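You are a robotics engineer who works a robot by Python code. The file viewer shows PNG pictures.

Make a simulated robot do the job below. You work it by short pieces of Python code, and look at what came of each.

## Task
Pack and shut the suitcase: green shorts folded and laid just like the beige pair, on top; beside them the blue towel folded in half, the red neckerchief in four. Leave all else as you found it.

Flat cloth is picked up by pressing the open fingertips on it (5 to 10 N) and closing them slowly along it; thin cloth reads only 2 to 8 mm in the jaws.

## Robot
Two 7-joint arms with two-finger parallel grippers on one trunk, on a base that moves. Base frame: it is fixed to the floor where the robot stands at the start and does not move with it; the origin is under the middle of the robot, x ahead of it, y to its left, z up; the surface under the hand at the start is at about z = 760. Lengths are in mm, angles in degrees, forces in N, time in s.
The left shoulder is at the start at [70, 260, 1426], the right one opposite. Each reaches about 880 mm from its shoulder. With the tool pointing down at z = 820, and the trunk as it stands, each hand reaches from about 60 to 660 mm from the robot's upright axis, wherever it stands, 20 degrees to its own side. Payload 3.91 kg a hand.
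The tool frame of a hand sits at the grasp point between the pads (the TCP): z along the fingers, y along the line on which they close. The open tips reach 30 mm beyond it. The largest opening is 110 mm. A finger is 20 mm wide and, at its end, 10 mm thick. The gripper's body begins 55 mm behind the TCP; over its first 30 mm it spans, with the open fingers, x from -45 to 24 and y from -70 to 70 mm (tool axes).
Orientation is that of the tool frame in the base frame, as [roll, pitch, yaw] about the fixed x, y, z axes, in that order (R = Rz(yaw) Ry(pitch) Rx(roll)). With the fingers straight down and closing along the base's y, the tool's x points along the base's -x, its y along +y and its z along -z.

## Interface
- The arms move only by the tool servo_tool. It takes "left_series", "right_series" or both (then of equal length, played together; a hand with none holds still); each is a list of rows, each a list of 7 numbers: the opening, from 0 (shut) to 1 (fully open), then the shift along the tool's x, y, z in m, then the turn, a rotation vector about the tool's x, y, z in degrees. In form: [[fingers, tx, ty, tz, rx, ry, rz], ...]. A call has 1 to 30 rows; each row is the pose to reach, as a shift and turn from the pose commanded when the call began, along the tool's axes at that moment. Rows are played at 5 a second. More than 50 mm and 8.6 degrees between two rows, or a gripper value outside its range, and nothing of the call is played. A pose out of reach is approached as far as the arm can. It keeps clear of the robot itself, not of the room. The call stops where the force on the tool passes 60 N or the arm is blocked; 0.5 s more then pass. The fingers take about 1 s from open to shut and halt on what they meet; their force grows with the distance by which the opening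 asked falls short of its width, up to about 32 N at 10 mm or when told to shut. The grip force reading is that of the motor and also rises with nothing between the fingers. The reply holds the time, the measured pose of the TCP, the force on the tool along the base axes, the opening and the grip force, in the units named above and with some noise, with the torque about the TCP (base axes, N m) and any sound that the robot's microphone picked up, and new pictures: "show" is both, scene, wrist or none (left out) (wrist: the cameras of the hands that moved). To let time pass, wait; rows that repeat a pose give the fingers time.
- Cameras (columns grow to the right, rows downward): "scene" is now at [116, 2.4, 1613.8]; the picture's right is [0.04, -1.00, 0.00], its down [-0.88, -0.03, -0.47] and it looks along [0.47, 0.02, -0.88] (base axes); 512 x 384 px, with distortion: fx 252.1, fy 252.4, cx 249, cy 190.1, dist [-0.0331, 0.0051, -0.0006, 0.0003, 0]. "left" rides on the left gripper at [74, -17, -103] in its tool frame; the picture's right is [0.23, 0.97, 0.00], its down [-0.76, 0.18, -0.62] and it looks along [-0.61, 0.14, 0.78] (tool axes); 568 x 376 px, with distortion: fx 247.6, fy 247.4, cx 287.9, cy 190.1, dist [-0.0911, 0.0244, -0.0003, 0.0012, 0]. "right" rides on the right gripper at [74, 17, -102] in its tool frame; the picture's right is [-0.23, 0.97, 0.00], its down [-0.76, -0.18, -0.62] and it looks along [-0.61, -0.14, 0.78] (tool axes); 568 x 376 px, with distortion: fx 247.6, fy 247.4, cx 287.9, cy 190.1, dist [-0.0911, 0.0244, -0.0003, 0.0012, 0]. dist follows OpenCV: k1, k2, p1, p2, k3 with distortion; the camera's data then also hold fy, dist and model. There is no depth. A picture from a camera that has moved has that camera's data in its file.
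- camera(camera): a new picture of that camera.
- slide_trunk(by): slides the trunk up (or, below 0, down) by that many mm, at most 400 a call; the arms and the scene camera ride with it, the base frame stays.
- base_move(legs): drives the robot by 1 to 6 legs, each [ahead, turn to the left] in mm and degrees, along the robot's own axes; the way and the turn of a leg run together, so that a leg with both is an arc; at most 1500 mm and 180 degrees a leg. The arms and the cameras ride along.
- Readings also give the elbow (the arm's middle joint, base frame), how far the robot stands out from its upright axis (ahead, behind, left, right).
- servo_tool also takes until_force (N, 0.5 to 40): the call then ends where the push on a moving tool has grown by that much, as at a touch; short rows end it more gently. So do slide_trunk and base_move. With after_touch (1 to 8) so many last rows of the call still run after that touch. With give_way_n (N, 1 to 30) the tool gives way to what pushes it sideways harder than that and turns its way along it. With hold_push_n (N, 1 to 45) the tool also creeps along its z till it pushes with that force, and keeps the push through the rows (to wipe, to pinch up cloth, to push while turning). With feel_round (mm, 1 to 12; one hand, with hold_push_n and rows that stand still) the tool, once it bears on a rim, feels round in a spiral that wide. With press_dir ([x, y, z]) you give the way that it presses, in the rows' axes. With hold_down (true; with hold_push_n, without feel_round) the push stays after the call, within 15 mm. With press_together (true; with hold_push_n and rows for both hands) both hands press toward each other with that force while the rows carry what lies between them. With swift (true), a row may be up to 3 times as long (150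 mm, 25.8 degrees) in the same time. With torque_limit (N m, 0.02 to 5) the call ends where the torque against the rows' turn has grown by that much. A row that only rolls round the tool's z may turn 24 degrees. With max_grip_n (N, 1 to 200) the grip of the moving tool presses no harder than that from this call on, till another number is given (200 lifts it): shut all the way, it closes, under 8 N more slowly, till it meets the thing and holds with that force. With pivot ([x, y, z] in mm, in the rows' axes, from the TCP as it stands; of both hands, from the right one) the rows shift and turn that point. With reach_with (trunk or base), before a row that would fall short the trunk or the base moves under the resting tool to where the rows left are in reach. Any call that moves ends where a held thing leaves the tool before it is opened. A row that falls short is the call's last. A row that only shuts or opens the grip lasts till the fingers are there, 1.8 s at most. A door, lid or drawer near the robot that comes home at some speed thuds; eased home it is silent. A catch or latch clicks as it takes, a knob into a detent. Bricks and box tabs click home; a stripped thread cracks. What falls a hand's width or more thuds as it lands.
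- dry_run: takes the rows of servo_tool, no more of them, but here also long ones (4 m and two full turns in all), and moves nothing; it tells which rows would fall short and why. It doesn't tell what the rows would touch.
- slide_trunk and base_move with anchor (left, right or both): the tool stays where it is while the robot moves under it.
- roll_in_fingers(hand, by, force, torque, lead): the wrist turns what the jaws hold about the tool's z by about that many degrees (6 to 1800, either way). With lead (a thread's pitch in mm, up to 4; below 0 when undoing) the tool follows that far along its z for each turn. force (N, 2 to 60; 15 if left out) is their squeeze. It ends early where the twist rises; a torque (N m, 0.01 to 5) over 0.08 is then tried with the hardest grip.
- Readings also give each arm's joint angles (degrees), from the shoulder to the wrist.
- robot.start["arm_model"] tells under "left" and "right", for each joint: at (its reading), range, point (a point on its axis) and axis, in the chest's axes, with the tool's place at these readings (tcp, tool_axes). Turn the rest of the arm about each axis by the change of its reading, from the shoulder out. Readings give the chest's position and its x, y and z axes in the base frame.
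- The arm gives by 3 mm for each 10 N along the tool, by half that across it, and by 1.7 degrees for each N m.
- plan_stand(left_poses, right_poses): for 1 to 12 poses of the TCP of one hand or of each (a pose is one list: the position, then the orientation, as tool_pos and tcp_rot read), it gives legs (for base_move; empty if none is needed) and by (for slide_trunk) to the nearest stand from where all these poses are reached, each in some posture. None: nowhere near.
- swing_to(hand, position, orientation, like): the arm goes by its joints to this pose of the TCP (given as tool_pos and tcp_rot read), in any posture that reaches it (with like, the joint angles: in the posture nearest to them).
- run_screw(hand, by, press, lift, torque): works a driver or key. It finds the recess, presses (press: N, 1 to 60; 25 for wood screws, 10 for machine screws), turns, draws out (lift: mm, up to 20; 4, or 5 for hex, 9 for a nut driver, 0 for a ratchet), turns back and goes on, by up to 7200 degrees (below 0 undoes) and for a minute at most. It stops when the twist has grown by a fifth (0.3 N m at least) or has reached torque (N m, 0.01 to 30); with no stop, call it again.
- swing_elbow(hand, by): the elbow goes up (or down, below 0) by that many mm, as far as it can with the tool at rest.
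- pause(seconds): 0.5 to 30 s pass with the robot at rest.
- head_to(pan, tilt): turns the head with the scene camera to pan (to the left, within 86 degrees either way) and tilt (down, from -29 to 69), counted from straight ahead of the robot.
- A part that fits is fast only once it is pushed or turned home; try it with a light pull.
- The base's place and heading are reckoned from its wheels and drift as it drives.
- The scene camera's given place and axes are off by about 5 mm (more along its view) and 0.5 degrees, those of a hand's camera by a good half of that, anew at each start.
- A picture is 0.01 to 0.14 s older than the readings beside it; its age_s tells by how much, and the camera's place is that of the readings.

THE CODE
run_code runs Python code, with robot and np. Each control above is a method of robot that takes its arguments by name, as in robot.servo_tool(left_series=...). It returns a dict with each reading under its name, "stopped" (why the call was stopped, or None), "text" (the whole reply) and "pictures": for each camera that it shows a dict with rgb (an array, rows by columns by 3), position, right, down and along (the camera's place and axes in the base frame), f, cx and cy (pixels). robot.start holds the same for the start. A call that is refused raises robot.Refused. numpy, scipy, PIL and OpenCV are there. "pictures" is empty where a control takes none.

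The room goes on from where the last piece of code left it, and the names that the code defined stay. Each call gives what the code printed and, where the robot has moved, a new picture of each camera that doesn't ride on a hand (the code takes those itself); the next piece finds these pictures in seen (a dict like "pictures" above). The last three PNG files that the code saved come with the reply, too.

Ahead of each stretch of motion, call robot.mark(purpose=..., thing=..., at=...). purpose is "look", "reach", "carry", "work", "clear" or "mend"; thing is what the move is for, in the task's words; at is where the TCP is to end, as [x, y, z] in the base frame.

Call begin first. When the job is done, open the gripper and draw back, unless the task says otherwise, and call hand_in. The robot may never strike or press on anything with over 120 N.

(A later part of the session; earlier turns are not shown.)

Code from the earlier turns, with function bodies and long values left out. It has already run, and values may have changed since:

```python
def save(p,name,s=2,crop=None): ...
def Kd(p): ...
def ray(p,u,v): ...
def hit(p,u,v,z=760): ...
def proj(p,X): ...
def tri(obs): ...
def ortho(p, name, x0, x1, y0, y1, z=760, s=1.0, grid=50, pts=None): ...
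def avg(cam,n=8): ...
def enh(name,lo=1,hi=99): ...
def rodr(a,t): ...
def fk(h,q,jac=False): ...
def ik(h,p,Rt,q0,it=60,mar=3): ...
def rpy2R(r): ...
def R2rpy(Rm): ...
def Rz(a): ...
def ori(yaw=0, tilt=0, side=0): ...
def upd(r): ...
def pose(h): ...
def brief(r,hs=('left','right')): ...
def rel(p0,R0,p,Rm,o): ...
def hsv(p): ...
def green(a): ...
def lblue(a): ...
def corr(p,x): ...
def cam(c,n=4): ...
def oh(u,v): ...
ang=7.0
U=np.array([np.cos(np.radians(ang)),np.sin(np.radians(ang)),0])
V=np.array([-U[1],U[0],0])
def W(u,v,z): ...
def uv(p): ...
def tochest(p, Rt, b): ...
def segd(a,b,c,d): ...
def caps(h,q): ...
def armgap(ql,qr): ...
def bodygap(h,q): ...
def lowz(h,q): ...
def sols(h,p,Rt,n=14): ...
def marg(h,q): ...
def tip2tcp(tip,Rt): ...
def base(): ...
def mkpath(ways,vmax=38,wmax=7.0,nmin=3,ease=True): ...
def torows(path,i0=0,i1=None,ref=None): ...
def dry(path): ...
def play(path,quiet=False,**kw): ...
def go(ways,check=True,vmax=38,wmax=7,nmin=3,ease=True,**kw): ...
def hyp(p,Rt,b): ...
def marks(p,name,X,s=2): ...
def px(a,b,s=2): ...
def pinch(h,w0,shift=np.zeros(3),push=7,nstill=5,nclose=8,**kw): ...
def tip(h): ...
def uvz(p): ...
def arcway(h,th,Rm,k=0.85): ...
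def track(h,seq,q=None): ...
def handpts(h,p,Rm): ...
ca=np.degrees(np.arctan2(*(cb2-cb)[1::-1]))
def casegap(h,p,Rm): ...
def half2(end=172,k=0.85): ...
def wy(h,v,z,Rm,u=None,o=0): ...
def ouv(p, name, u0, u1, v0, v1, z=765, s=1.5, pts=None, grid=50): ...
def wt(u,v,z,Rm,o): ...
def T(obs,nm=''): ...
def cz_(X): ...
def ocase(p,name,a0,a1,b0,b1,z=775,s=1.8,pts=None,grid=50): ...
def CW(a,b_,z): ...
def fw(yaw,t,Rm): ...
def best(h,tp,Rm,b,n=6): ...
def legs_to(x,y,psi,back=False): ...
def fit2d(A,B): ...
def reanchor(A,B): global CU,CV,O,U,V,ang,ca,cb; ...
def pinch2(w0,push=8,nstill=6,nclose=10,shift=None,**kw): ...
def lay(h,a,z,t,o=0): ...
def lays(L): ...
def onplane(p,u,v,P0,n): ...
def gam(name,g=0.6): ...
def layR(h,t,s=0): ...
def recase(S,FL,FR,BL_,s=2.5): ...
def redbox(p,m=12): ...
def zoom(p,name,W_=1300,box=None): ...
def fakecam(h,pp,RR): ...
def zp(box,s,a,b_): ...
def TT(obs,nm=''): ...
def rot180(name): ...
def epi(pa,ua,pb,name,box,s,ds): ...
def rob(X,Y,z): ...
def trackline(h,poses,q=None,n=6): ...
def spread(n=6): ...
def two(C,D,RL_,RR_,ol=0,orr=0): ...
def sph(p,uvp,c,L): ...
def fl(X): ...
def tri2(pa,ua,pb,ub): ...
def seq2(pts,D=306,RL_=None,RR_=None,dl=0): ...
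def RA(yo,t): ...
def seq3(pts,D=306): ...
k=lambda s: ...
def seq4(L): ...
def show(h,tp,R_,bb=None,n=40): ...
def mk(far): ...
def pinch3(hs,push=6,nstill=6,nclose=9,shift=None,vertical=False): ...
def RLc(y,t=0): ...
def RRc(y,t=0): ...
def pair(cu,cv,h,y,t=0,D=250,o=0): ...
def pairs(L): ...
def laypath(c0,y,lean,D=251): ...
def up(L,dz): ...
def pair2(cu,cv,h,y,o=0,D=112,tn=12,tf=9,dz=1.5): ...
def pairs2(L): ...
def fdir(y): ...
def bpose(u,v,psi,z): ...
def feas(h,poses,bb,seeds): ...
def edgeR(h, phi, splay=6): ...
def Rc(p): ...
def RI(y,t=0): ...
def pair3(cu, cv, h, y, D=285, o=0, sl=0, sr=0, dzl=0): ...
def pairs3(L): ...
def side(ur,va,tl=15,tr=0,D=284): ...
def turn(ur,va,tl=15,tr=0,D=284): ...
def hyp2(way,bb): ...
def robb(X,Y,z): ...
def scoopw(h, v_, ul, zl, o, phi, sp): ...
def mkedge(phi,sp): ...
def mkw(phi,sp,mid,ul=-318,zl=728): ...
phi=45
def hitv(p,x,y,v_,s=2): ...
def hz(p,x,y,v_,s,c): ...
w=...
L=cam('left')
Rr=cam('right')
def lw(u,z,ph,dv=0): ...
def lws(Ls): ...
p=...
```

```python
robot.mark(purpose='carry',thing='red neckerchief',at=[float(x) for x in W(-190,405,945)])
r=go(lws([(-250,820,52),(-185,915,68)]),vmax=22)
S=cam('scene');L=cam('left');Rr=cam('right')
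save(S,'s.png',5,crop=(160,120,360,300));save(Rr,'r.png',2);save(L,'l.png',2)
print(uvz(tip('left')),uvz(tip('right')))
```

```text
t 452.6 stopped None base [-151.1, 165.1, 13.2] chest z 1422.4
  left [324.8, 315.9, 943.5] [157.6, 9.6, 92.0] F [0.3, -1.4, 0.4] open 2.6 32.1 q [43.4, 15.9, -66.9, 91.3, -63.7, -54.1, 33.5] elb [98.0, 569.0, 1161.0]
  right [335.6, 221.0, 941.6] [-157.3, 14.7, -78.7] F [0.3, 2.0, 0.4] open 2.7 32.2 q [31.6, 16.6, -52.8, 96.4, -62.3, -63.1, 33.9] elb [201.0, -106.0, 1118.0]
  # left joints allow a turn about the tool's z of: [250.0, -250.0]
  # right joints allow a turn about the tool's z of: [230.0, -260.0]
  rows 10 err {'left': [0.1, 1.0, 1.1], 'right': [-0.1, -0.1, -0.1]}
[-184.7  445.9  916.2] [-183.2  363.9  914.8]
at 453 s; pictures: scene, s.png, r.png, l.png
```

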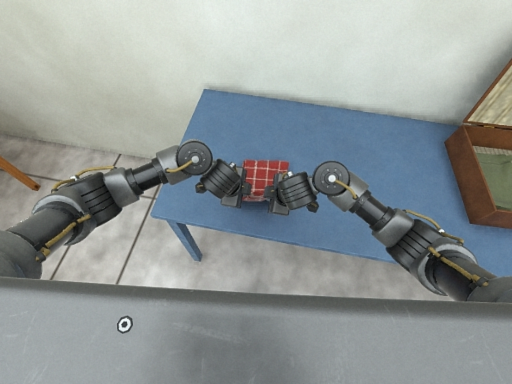

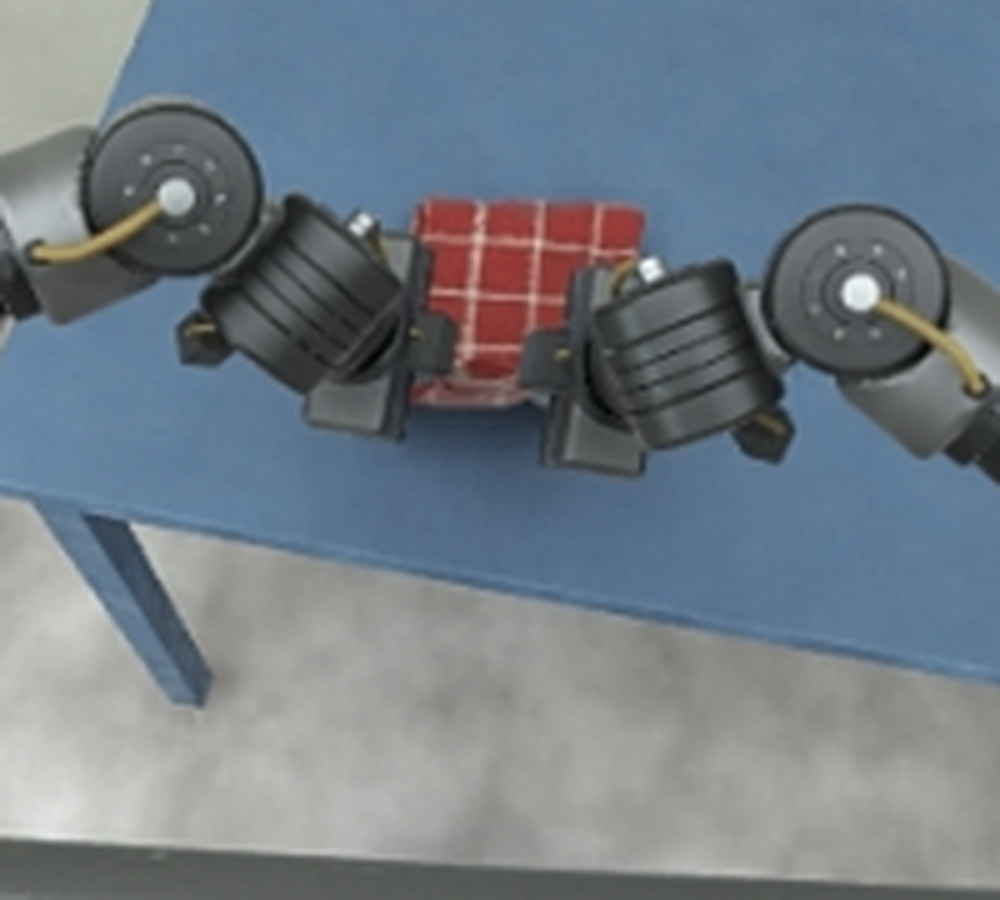

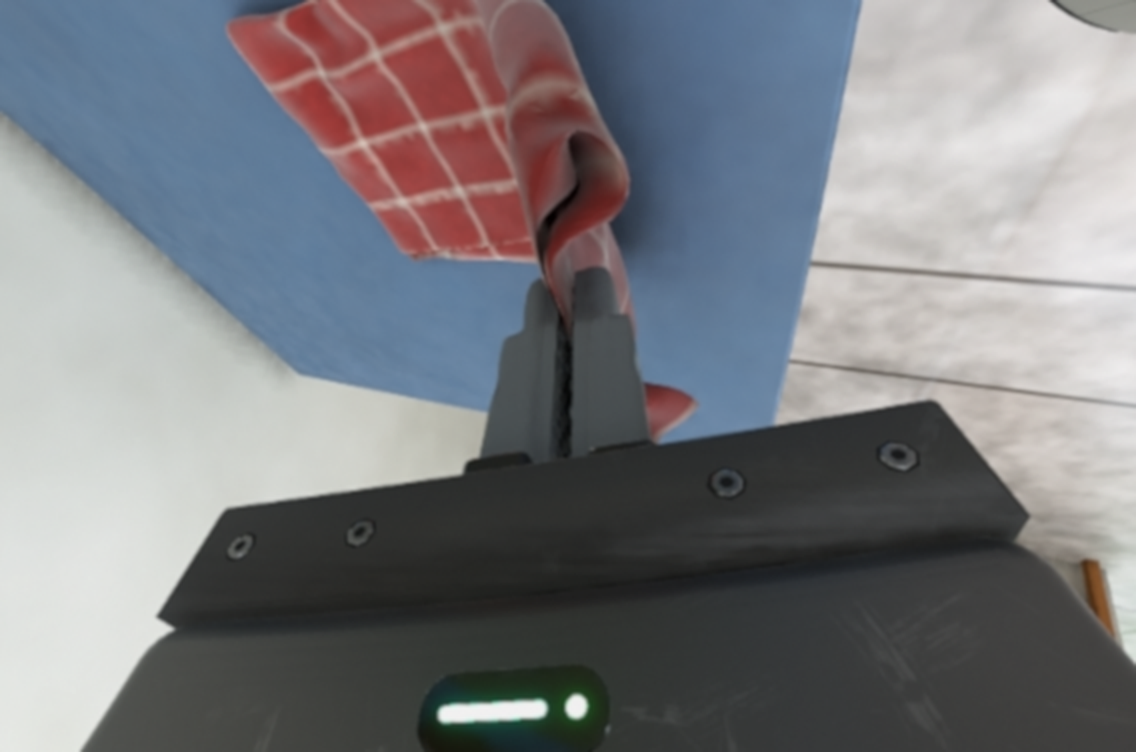

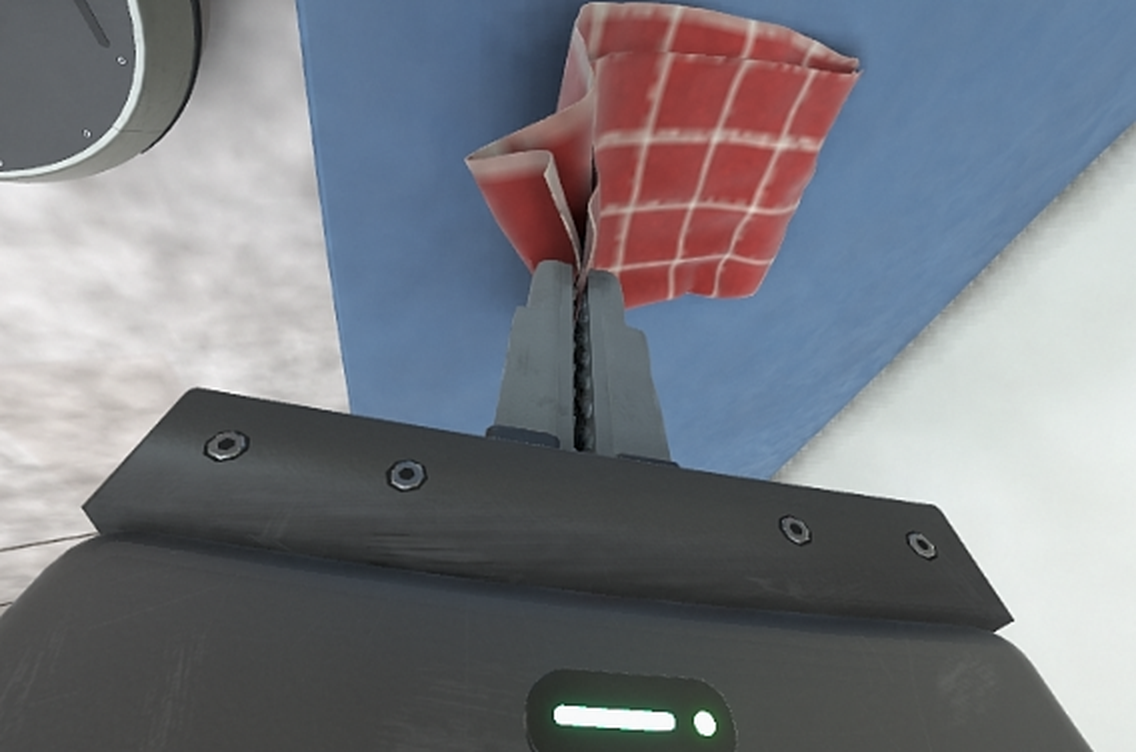

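```python
def duo(C,yaw,ph,half=40.0,op=0,roll=0):
    C=np.array(C,float);Rm=Rz(yaw-ang);Uu=Rm@U;Vv=Rm@V;out=[]
    for h,s,spl in (('left',1,10),('right',-1,16)):
        R_=Rm@edgeR(h,ph,spl);t_=C+s*half*Vv+np.array([0,0,s*roll]);out.append((tip2tcp(t_,R_),R_,op))
    return tuple(out)
def duos(Ls):
    q=[duo(*x) for x in Ls]; return {'left':[a for a,_ in q],'right':[c for _,c in q]}
b=base()
Ls=[(W(-110,405,1020),ang,80),(W(-75,408,1120),ang+1,87),(W(-90,415,1190),ang+4,88),(rob(560,0,1275),b[2],88)]
p=mkpath(duos(Ls),26);print(len(p['left']),dry(p),uvz(rob(560,0,1275)))
robot.mark(purpose='carry',thing='red neckerchief',at=[float(x) for x in rob(560,0,1305)])
r=go(duos(Ls),vmax=26)
S=cam('scene');L=cam('left');Rr=cam('right')
save(S,'s.png',2.5);save(Rr,'r.png',2);save(L,'l.png',2)
print(uvz(tip('left')),uvz(tip('right')))
```

```text
19 every row is in reach [-129.   421.9 1275. ]
t 457.1 stopped None base [-151.1, 165.1, 13.2] chest z 1422.1
  left [382.0, 335.6, 1303.7] [177.9, 9.9, 102.5] F [-0.1, -0.5, 0.4] open 2.6 32.0 q [114.6, 9.7, -103.5, 85.7, -71.8, 25.2, 78.9] elb [188.0, 547.0, 1573.0]
  right [404.2, 244.4, 1304.5] [-177.9, 16.0, -76.3] F [0.1, 1.8, 0.7] open 2.6 31.7 q [108.7, 15.0, -93.8, 87.5, -75.2, 20.4, 77.1] elb [337.0, -57.0, 1540.0]
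  # left joints allow a turn about the tool's z of: [270.0, -90.0]
  # right joints allow a turn about the tool's z of: [90.0, -270.0]
  rows 19 err {'left': [-0.8, -1.2, -0.8], 'right': [0.1, -1.4, 0.7]}
[-135.3  460.5 1274.2] [-123.6  380.9 1275.7]
at 458 s; pictures: scene, s.png, r.png, l.png
```

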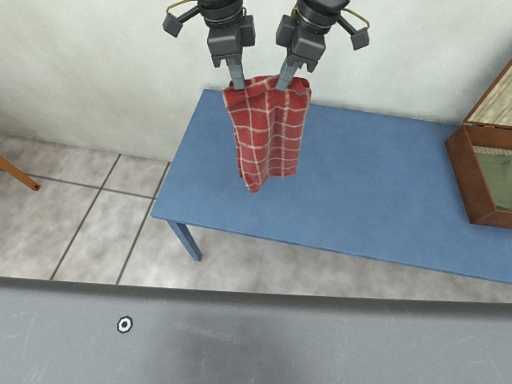

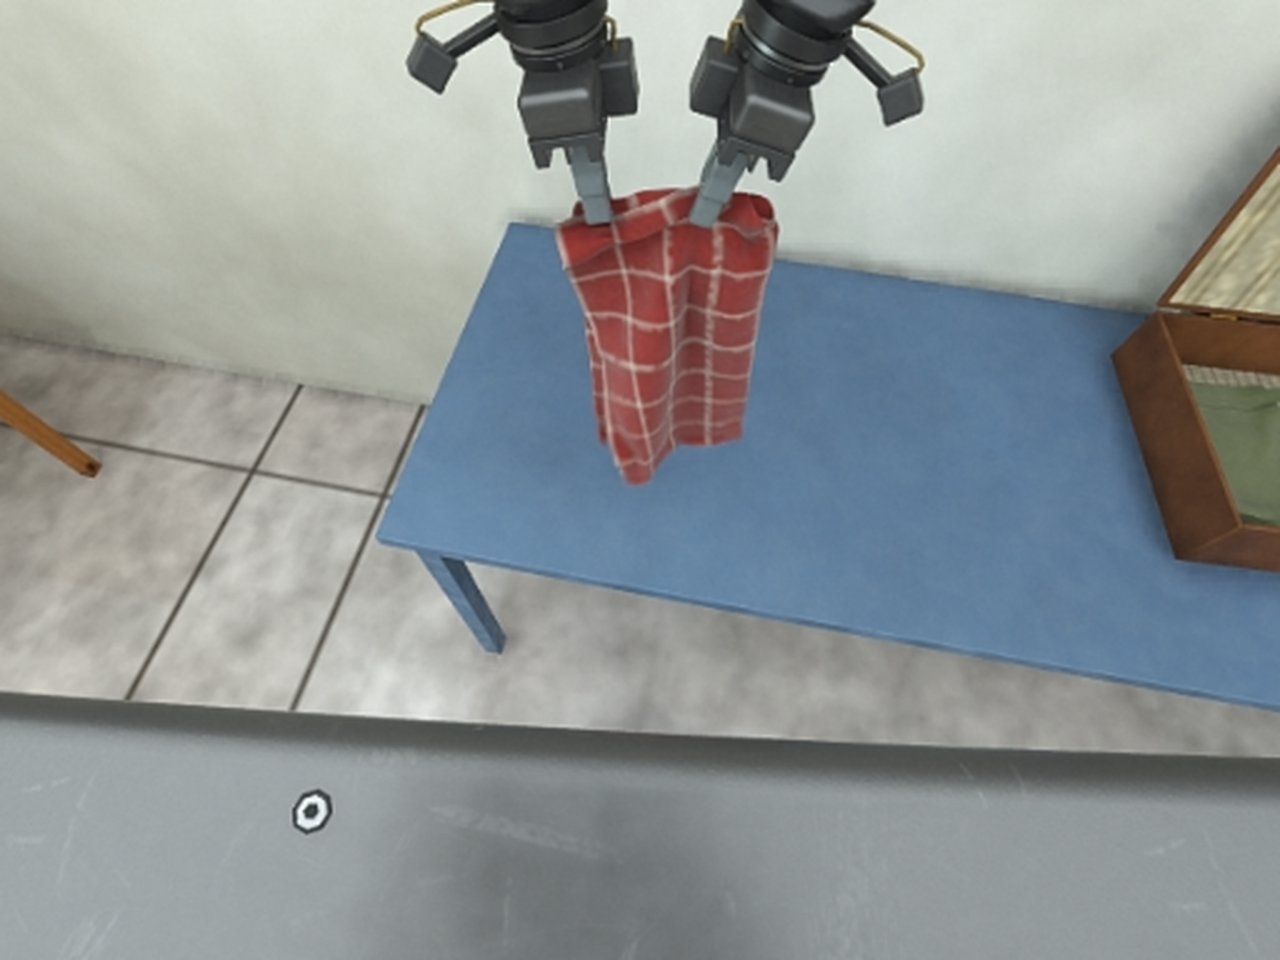

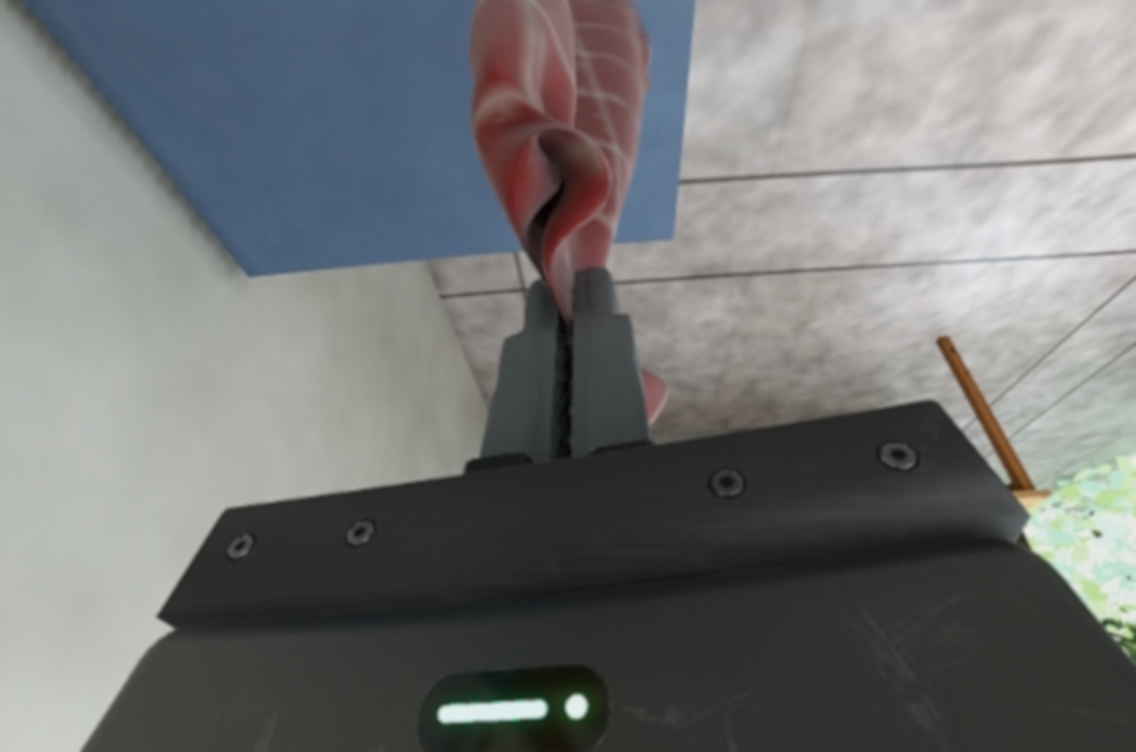

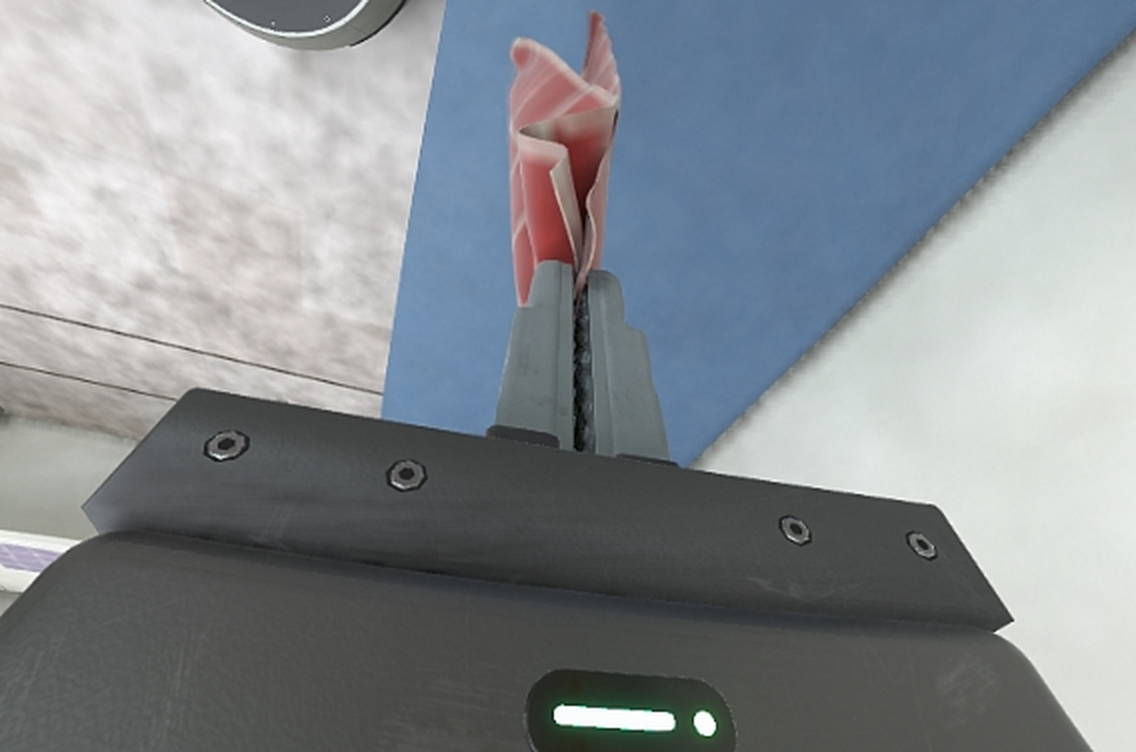

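```python
S=cam('scene',8);save(S,'s.png',8,crop=(205,60,330,205))
b=base()
def hitX(p,x,y,X,s=1):
    d=ray(p,*px(x,y,s)); c=np.array(p['position']);f=Rz(b[2])@[1,0,0];l=Rz(b[2])@[0,1,0];o=np.array([b[0],b[1],0])
    t=(X-(c-o)@f)/(d@f);P=c+t*d-o; return np.round([P@f,P@l,P[2]],1)
for q in [(742,437),(675,445),(600,440),(635,485),(558,228),(778,225),(770,262)]: print(q,hitX(S,*q,560,2.5),hitX(S,*q,520,2.5))
def torob(P): return np.round(Rz(-b[2])@(np.array(P)-[b[0],b[1],0]),1)
for a_,c_ in (((600,440),(597,14)),((635,485),(520,42))):
    t_=tri2(S,px(*a_,2.5),L,px(*c_,2));print(t_, torob(t_[0] if isinstance(t_,tuple) else t_))
```

```text
(742, 437) [ 560.  -131.9  954.4] [ 520.  -119.7 1014.1]
(675, 445) [560.  -50.4 929.1] [520.  -45.7 991.1]
(600, 440) [560.   45.8 932.9] [520.   41.8 994.6]
(635, 485) [560.   -1.9 818.9] [520.   -1.6 890.9]
(558, 228) [ 560.    74.  1255.8] [ 520.    67.4 1288.1]
(778, 225) [ 560.  -107.7 1267.7] [ 520.   -97.7 1298.9]
(770, 262) [ 560.  -109.1 1229.3] [ 520.   -99.  1263.9]
(array([397.14047861, 341.60576965, 911.75124816]), np.float64(1.2811931103216394)) [574.1  46.7 911.8]
(array([351.30793901, 285.95862855, 892.43841703]), np.float64(9.958293420555565)) [516.7   2.9 892.4]
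at 459 s; pictures: s.png
```

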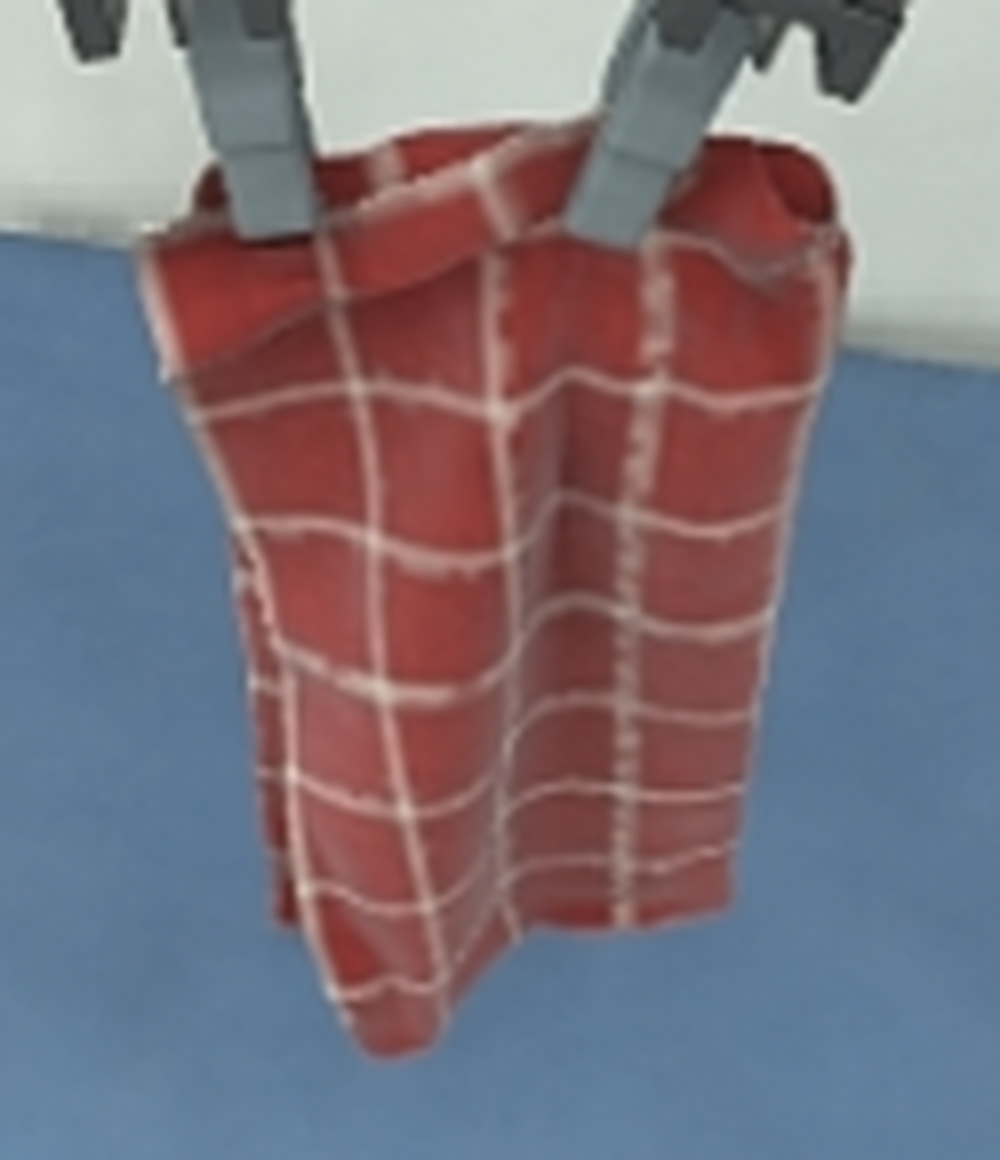

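```python
def duo(C,yaw,ph,roll=0,half=40.0,op=0):
    C=np.array(C,float);Rm=Rz(yaw-ang);Uu=Rm@U;Rq=rodr(Uu,np.radians(roll));Vv=Rq@Rm@V;out=[]
    for h,s,spl in (('left',1,10),('right',-1,16)):
        R_=Rq@Rm@edgeR(h,ph,spl);t_=C+s*half*Vv;out.append((tip2tcp(t_,R_),R_,op))
    return tuple(out)
print([ (q[0]+30*q[1][:,2]).round(1) for q in duo(rob(560,0,1280),b[2],88,7)])
robot.mark(purpose='carry',thing='red neckerchief',at=[float(x) for x in rob(560,0,1315)])
r=go(duos([(rob(560,0,1285),b[2],88,7)]),vmax=10,wmax=2.5)
S=cam('scene',8);save(S,'s.png',8,crop=(205,60,330,205));L=cam('left');save(L,'l.png',2)
```

```text
[array([ 385. ,  331.6, 1284.9]), array([ 403.2,  254.3, 1275.1])]
t 459.9 stopped None base [-151.1, 165.1, 13.2] chest z 1422.8
  left [383.2, 332.7, 1320.1] [177.9, 2.8, 102.9] F [0.3, 0.0, 0.3] open 2.6 32.0 q [121.6, 2.8, -113.0, 82.2, -69.8, 32.6, 79.6] elb [181.0, 501.0, 1611.0]
  right [405.9, 242.8, 1307.8] [-178.1, 23.3, -76.1] F [0.4, 0.9, 0.5] open 2.6 32.5 q [108.1, 19.8, -94.4, 90.9, -67.3, 21.8, 78.1] elb [339.0, -88.0, 1534.0]
  # left joints allow a turn about the tool's z of: [270.0, -90.0]
  # right joints allow a turn about the tool's z of: [100.0, -270.0]
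  rows 4 err {'left': [-0.5, -0.2, 0.3], 'right': [1.0, 0.1, 0.1]}
at 461 s; pictures: scene, s.png, l.png
```

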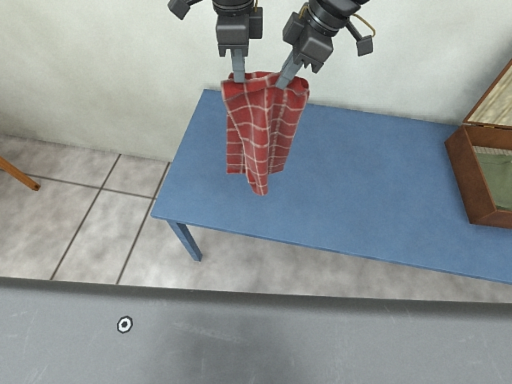

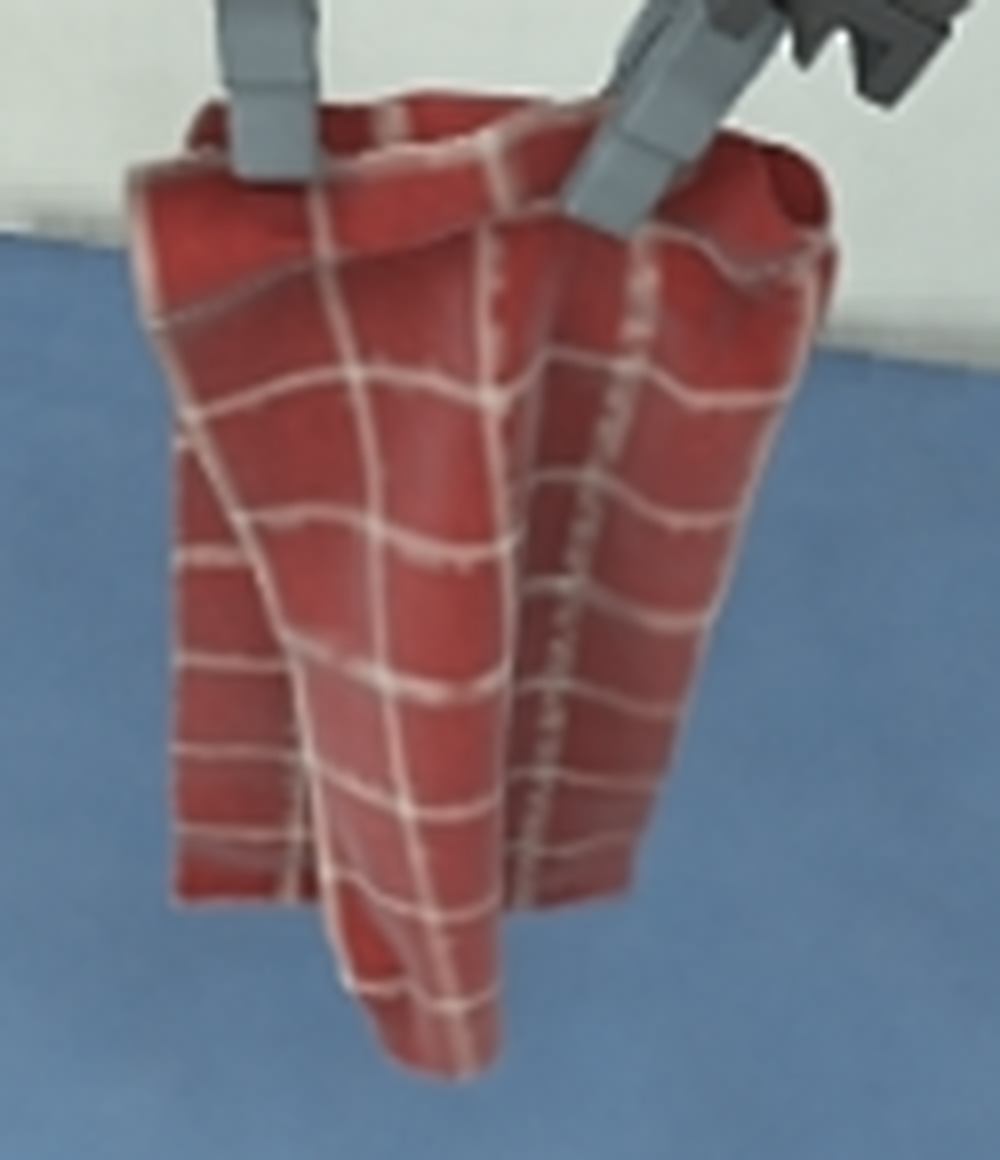

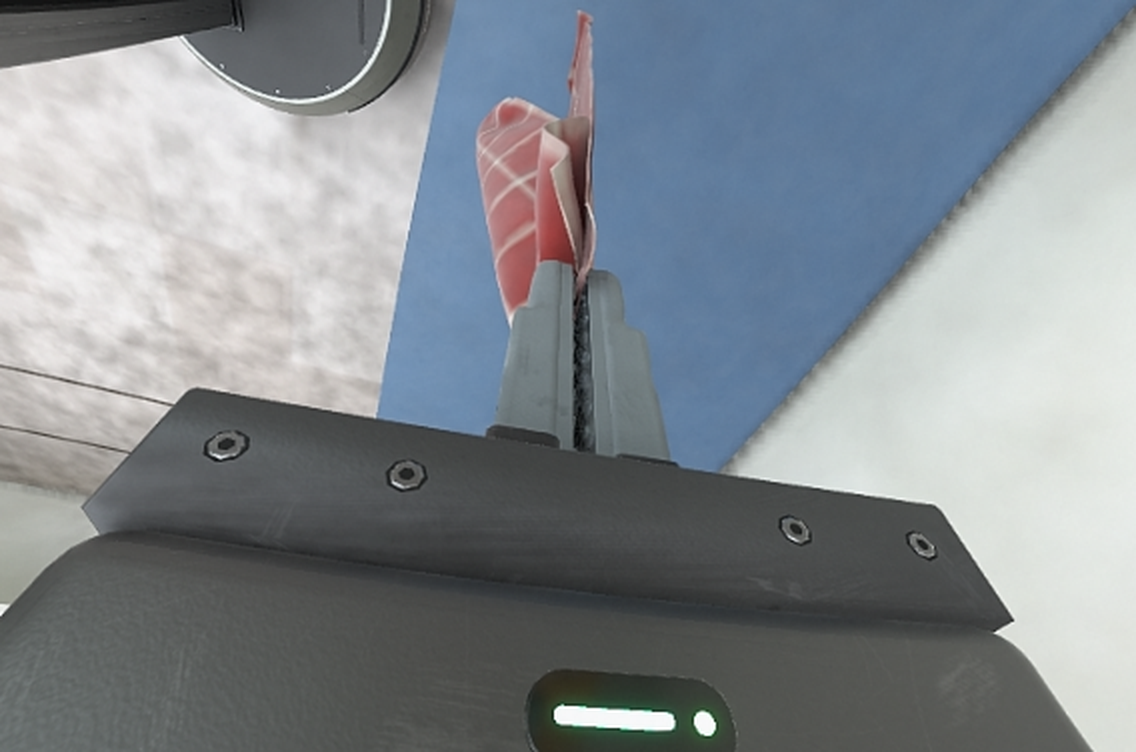

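```python
r=go(duos([(rob(560,0,1290),b[2],88,-6)]),vmax=10,wmax=2.5)
S=cam('scene',8);save(S,'s.png',8,crop=(205,60,330,205));L=cam('left');save(L,'l.png',2);Rr=cam('right');save(Rr,'r.png',2)
```

```text
t 463.0 stopped None base [-151.1, 165.1, 13.2] chest z 1422.5
  left [382.6, 338.9, 1314.6] [177.7, 15.9, 102.7] F [-0.1, -0.3, -0.1] open 2.6 31.9 q [117.1, 13.7, -107.0, 89.6, -62.2, 27.4, 82.2] elb [173.0, 571.0, 1585.0]
  right [403.2, 249.2, 1322.8] [-177.7, 9.7, -76.3] F [-0.1, 0.6, 0.1] open 2.6 32.4 q [118.4, 9.1, -106.6, 85.5, -69.3, 28.8, 79.8] elb [312.0, -25.0, 1595.0]
  # left joints allow a turn about the tool's z of: [270.0, -90.0]
  # right joints allow a turn about the tool's z of: [90.0, -270.0]
  rows 7 err {'left': [0.5, -0.6, -0.0], 'right': [-0.2, 0.3, -0.9]}
at 463 s; pictures: scene, s.png, l.png, r.png
```

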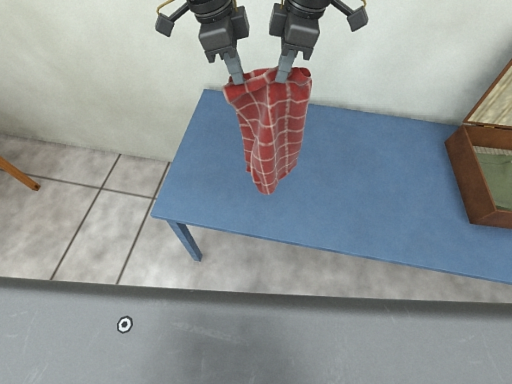

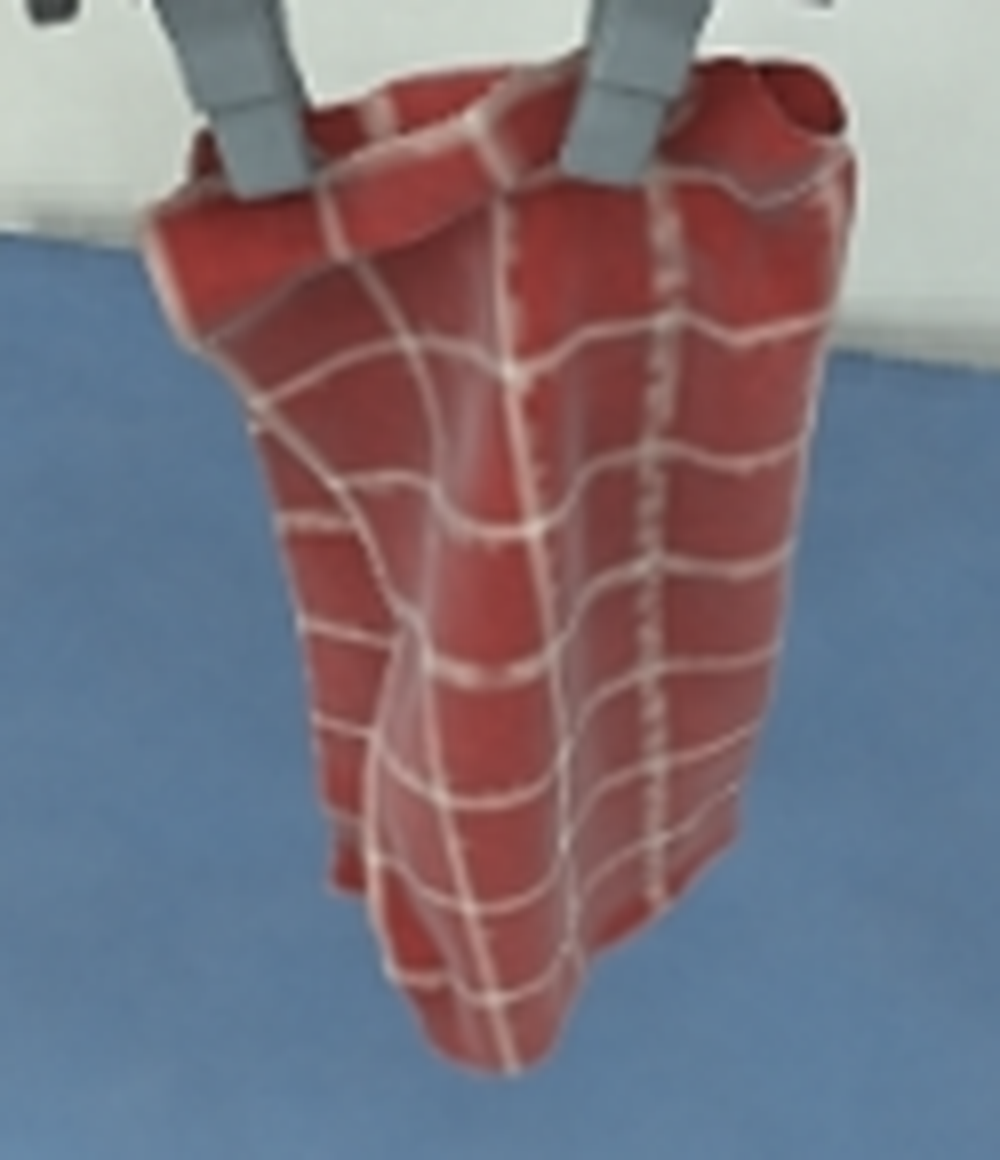

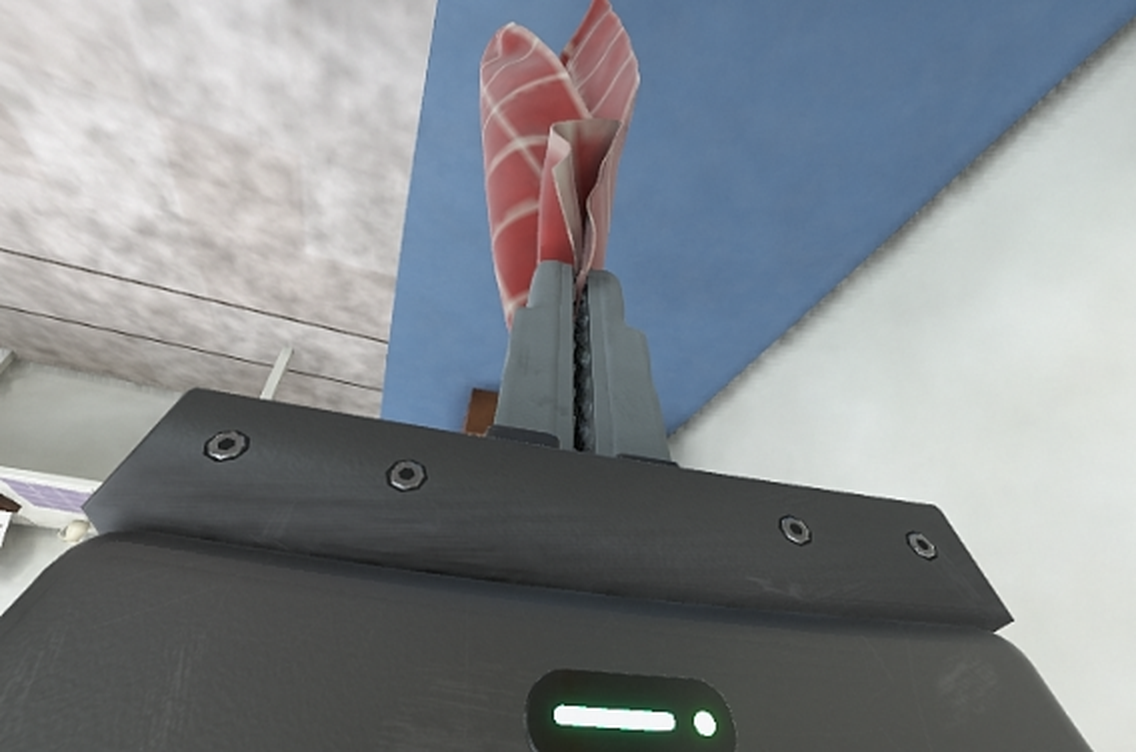

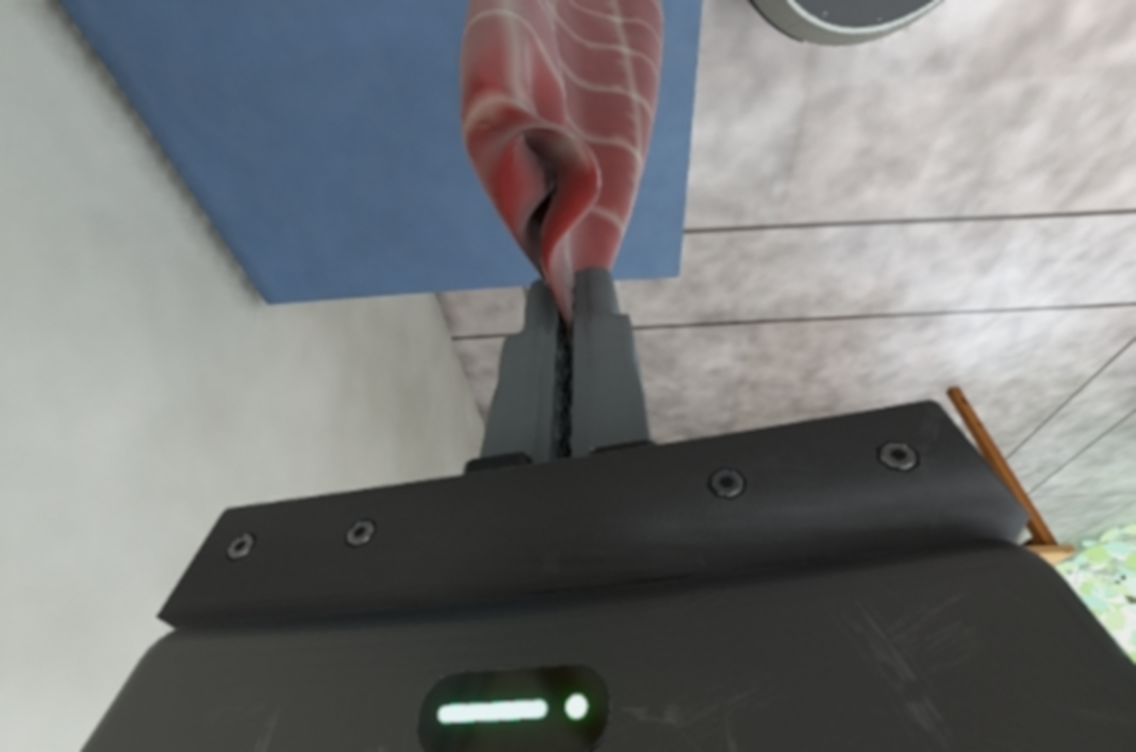

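```python
def cduo(a,bb_,z,ph,roll=0,yaw=0): return (CW(a,bb_,z),ca+yaw,ph,roll)
SF=[cduo(290,425,1170,80),cduo(230,450,1130,82),cduo(150,452,1090,85),cduo(70,452,1010,88),cduo(15,452,925,88),cduo(45,452,915,88),cduo(90,452,883,88),cduo(130,452,843,85),cduo(165,452,803,80),cduo(185,452,780,75)]
for a0,b0,dh,cz in [(-430,425,0,1297),(-420,420,-3,1297),(-420,420,-3,1270),(-400,410,-4,1297),(-440,430,0,1270)]:
    P0=CW(a0,b0,0);bb=(P0[0],P0[1],ca+dh,cz)
    w=duos(SF);w={h:[hyp2(q,bb) for q in w[h]] for h in w}
    p=mkpath(w,45);print(a0,b0,dh,cz,len(p['left']),dry(p)[:200], round(np.hypot(a0+189,b0-701)))
print([ (casegap('left',*duo(*q)[0][:2]),casegap('right',*duo(*q)[1][:2])) for q in SF])
```

```text
-430 425 0 1297 23 every row is in reach 366
-420 420 -3 1297 23 every row is in reach 364
-420 420 -3 1270 23 every row is in reach 364
-400 410 -4 1297 21 every row is in reach 359
-440 430 0 1270 25 every row is in reach 369
[((280, 1236), (279, 1232)), ((240, 1199), (239, 1195)), ((202, 1163), (201, 1159)), ((123, 1087), (122, 1083)), ((38, 1002), (37, 998)), ((28, 992), (27, 988)), ((0, 960), (0, 956)), ((0, 916), (0, 912)), ((0, 869), (0, 865)), ((0, 839), (0, 834))]
at 463 s; pictures: scene
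```

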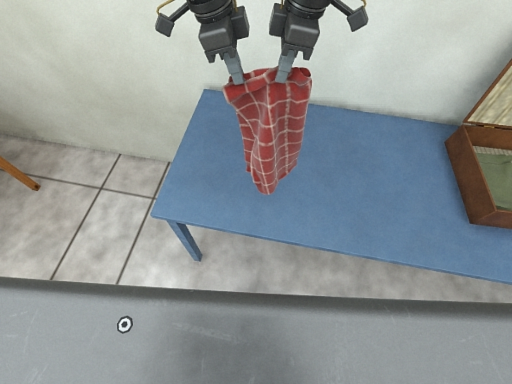

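```python
P0=CW(-425,425,0);lg=legs_to(P0[0],P0[1],ca-1);print(lg,uv(P0))
robot.mark(purpose='carry',thing='red neckerchief',at=[float(x) for x in CW(135,435,1320)])
r=upd(robot.base_move(legs=[[float(x) for x in l] for l in lg]));b=base();brief(r)
robot.pause(seconds=1)
S=cam('scene',6);save(S,'s.png',2.5)
print([np.round(np.array(proj(S,CW(a,bb_,874)))*2.5) for a,bb_ in((0,0),(0,652),(396,0),(396,652))])
```

```text
[[0, -88.10543371252385], [1181.8441165198672, 0], [0, 82.27858333846916]] [-483.45110252 -819.44039876]
t 477.4 stopped None base [172.4, -945.7, 7.3] chest z 1422.4
  left [721.7, -830.0, 1314.5] [178.2, 16.0, 96.7] F [0.0, -0.2, -0.1] open 2.4 32.4 q [116.9, 13.8, -106.8, 89.3, -62.4, 27.9, 82.0] elb [538.0, -576.0, 1584.0]
  right [733.0, -921.1, 1323.3] [-177.7, 9.8, -82.3] F [0.1, 0.4, 0.3] open 2.6 31.9 q [118.3, 9.1, -106.4, 85.4, -69.5, 28.8, 79.7] elb [613.0, -1183.0, 1594.0]
[array([[305., 562.]]), array([[827., 577.]]), array([[375., 325.]]), array([[793., 335.]])]
at 479 s; pictures: scene, s.png
```

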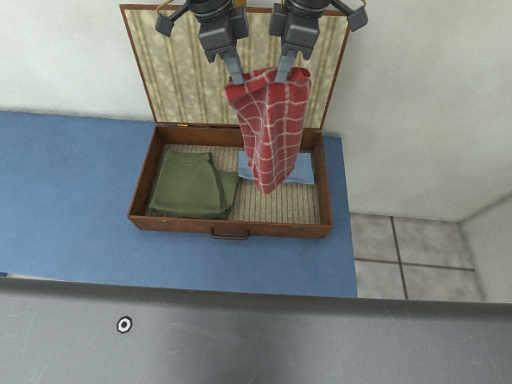

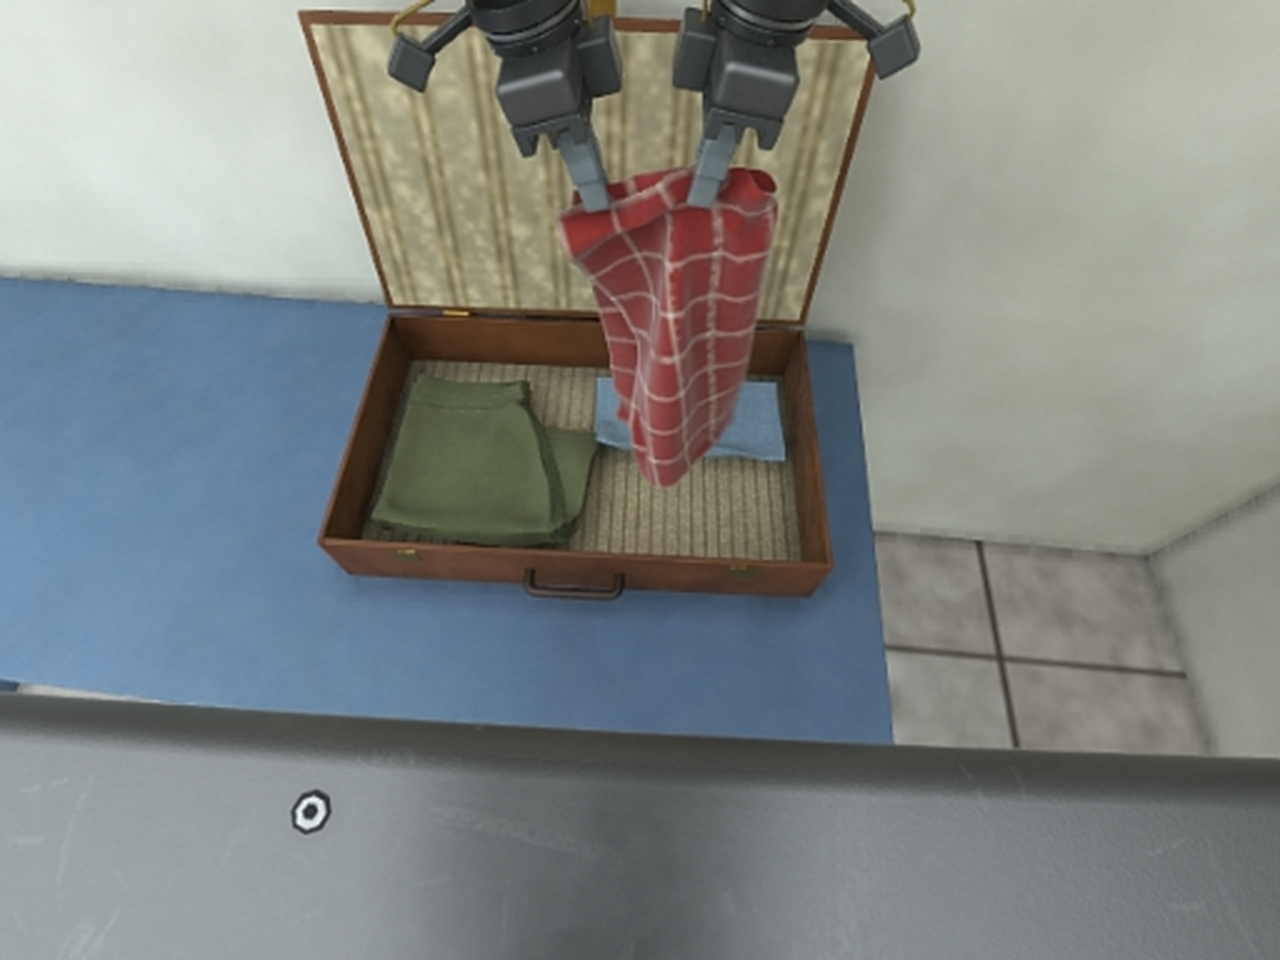

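```python
recase(S,(318,541),(833,566),(388,313))
print(ca,ang,cz_([b[0],b[1],0]),cz_(tip('left')),cz_(tip('right')))
ocase(S,'o.png',-30,420,-20,680,z=785,s=1.8)
L=cam('left');Rr=cam('right');save(L,'l.png',2);save(Rr,'r.png',2)
```

```text
652.7765161692753 393.11124914461163
fit -1.02 [[1.7, 0.2], [-0.4, -0.9], [-1.3, 0.7]]
7.348767162874095 4.3135545462737195 [-426.5  397.     0. ] [ 133.9  360.8 1285.7] [ 133.8  439.2 1293.8]
at 479 s; pictures: o.png, l.png, r.png
```

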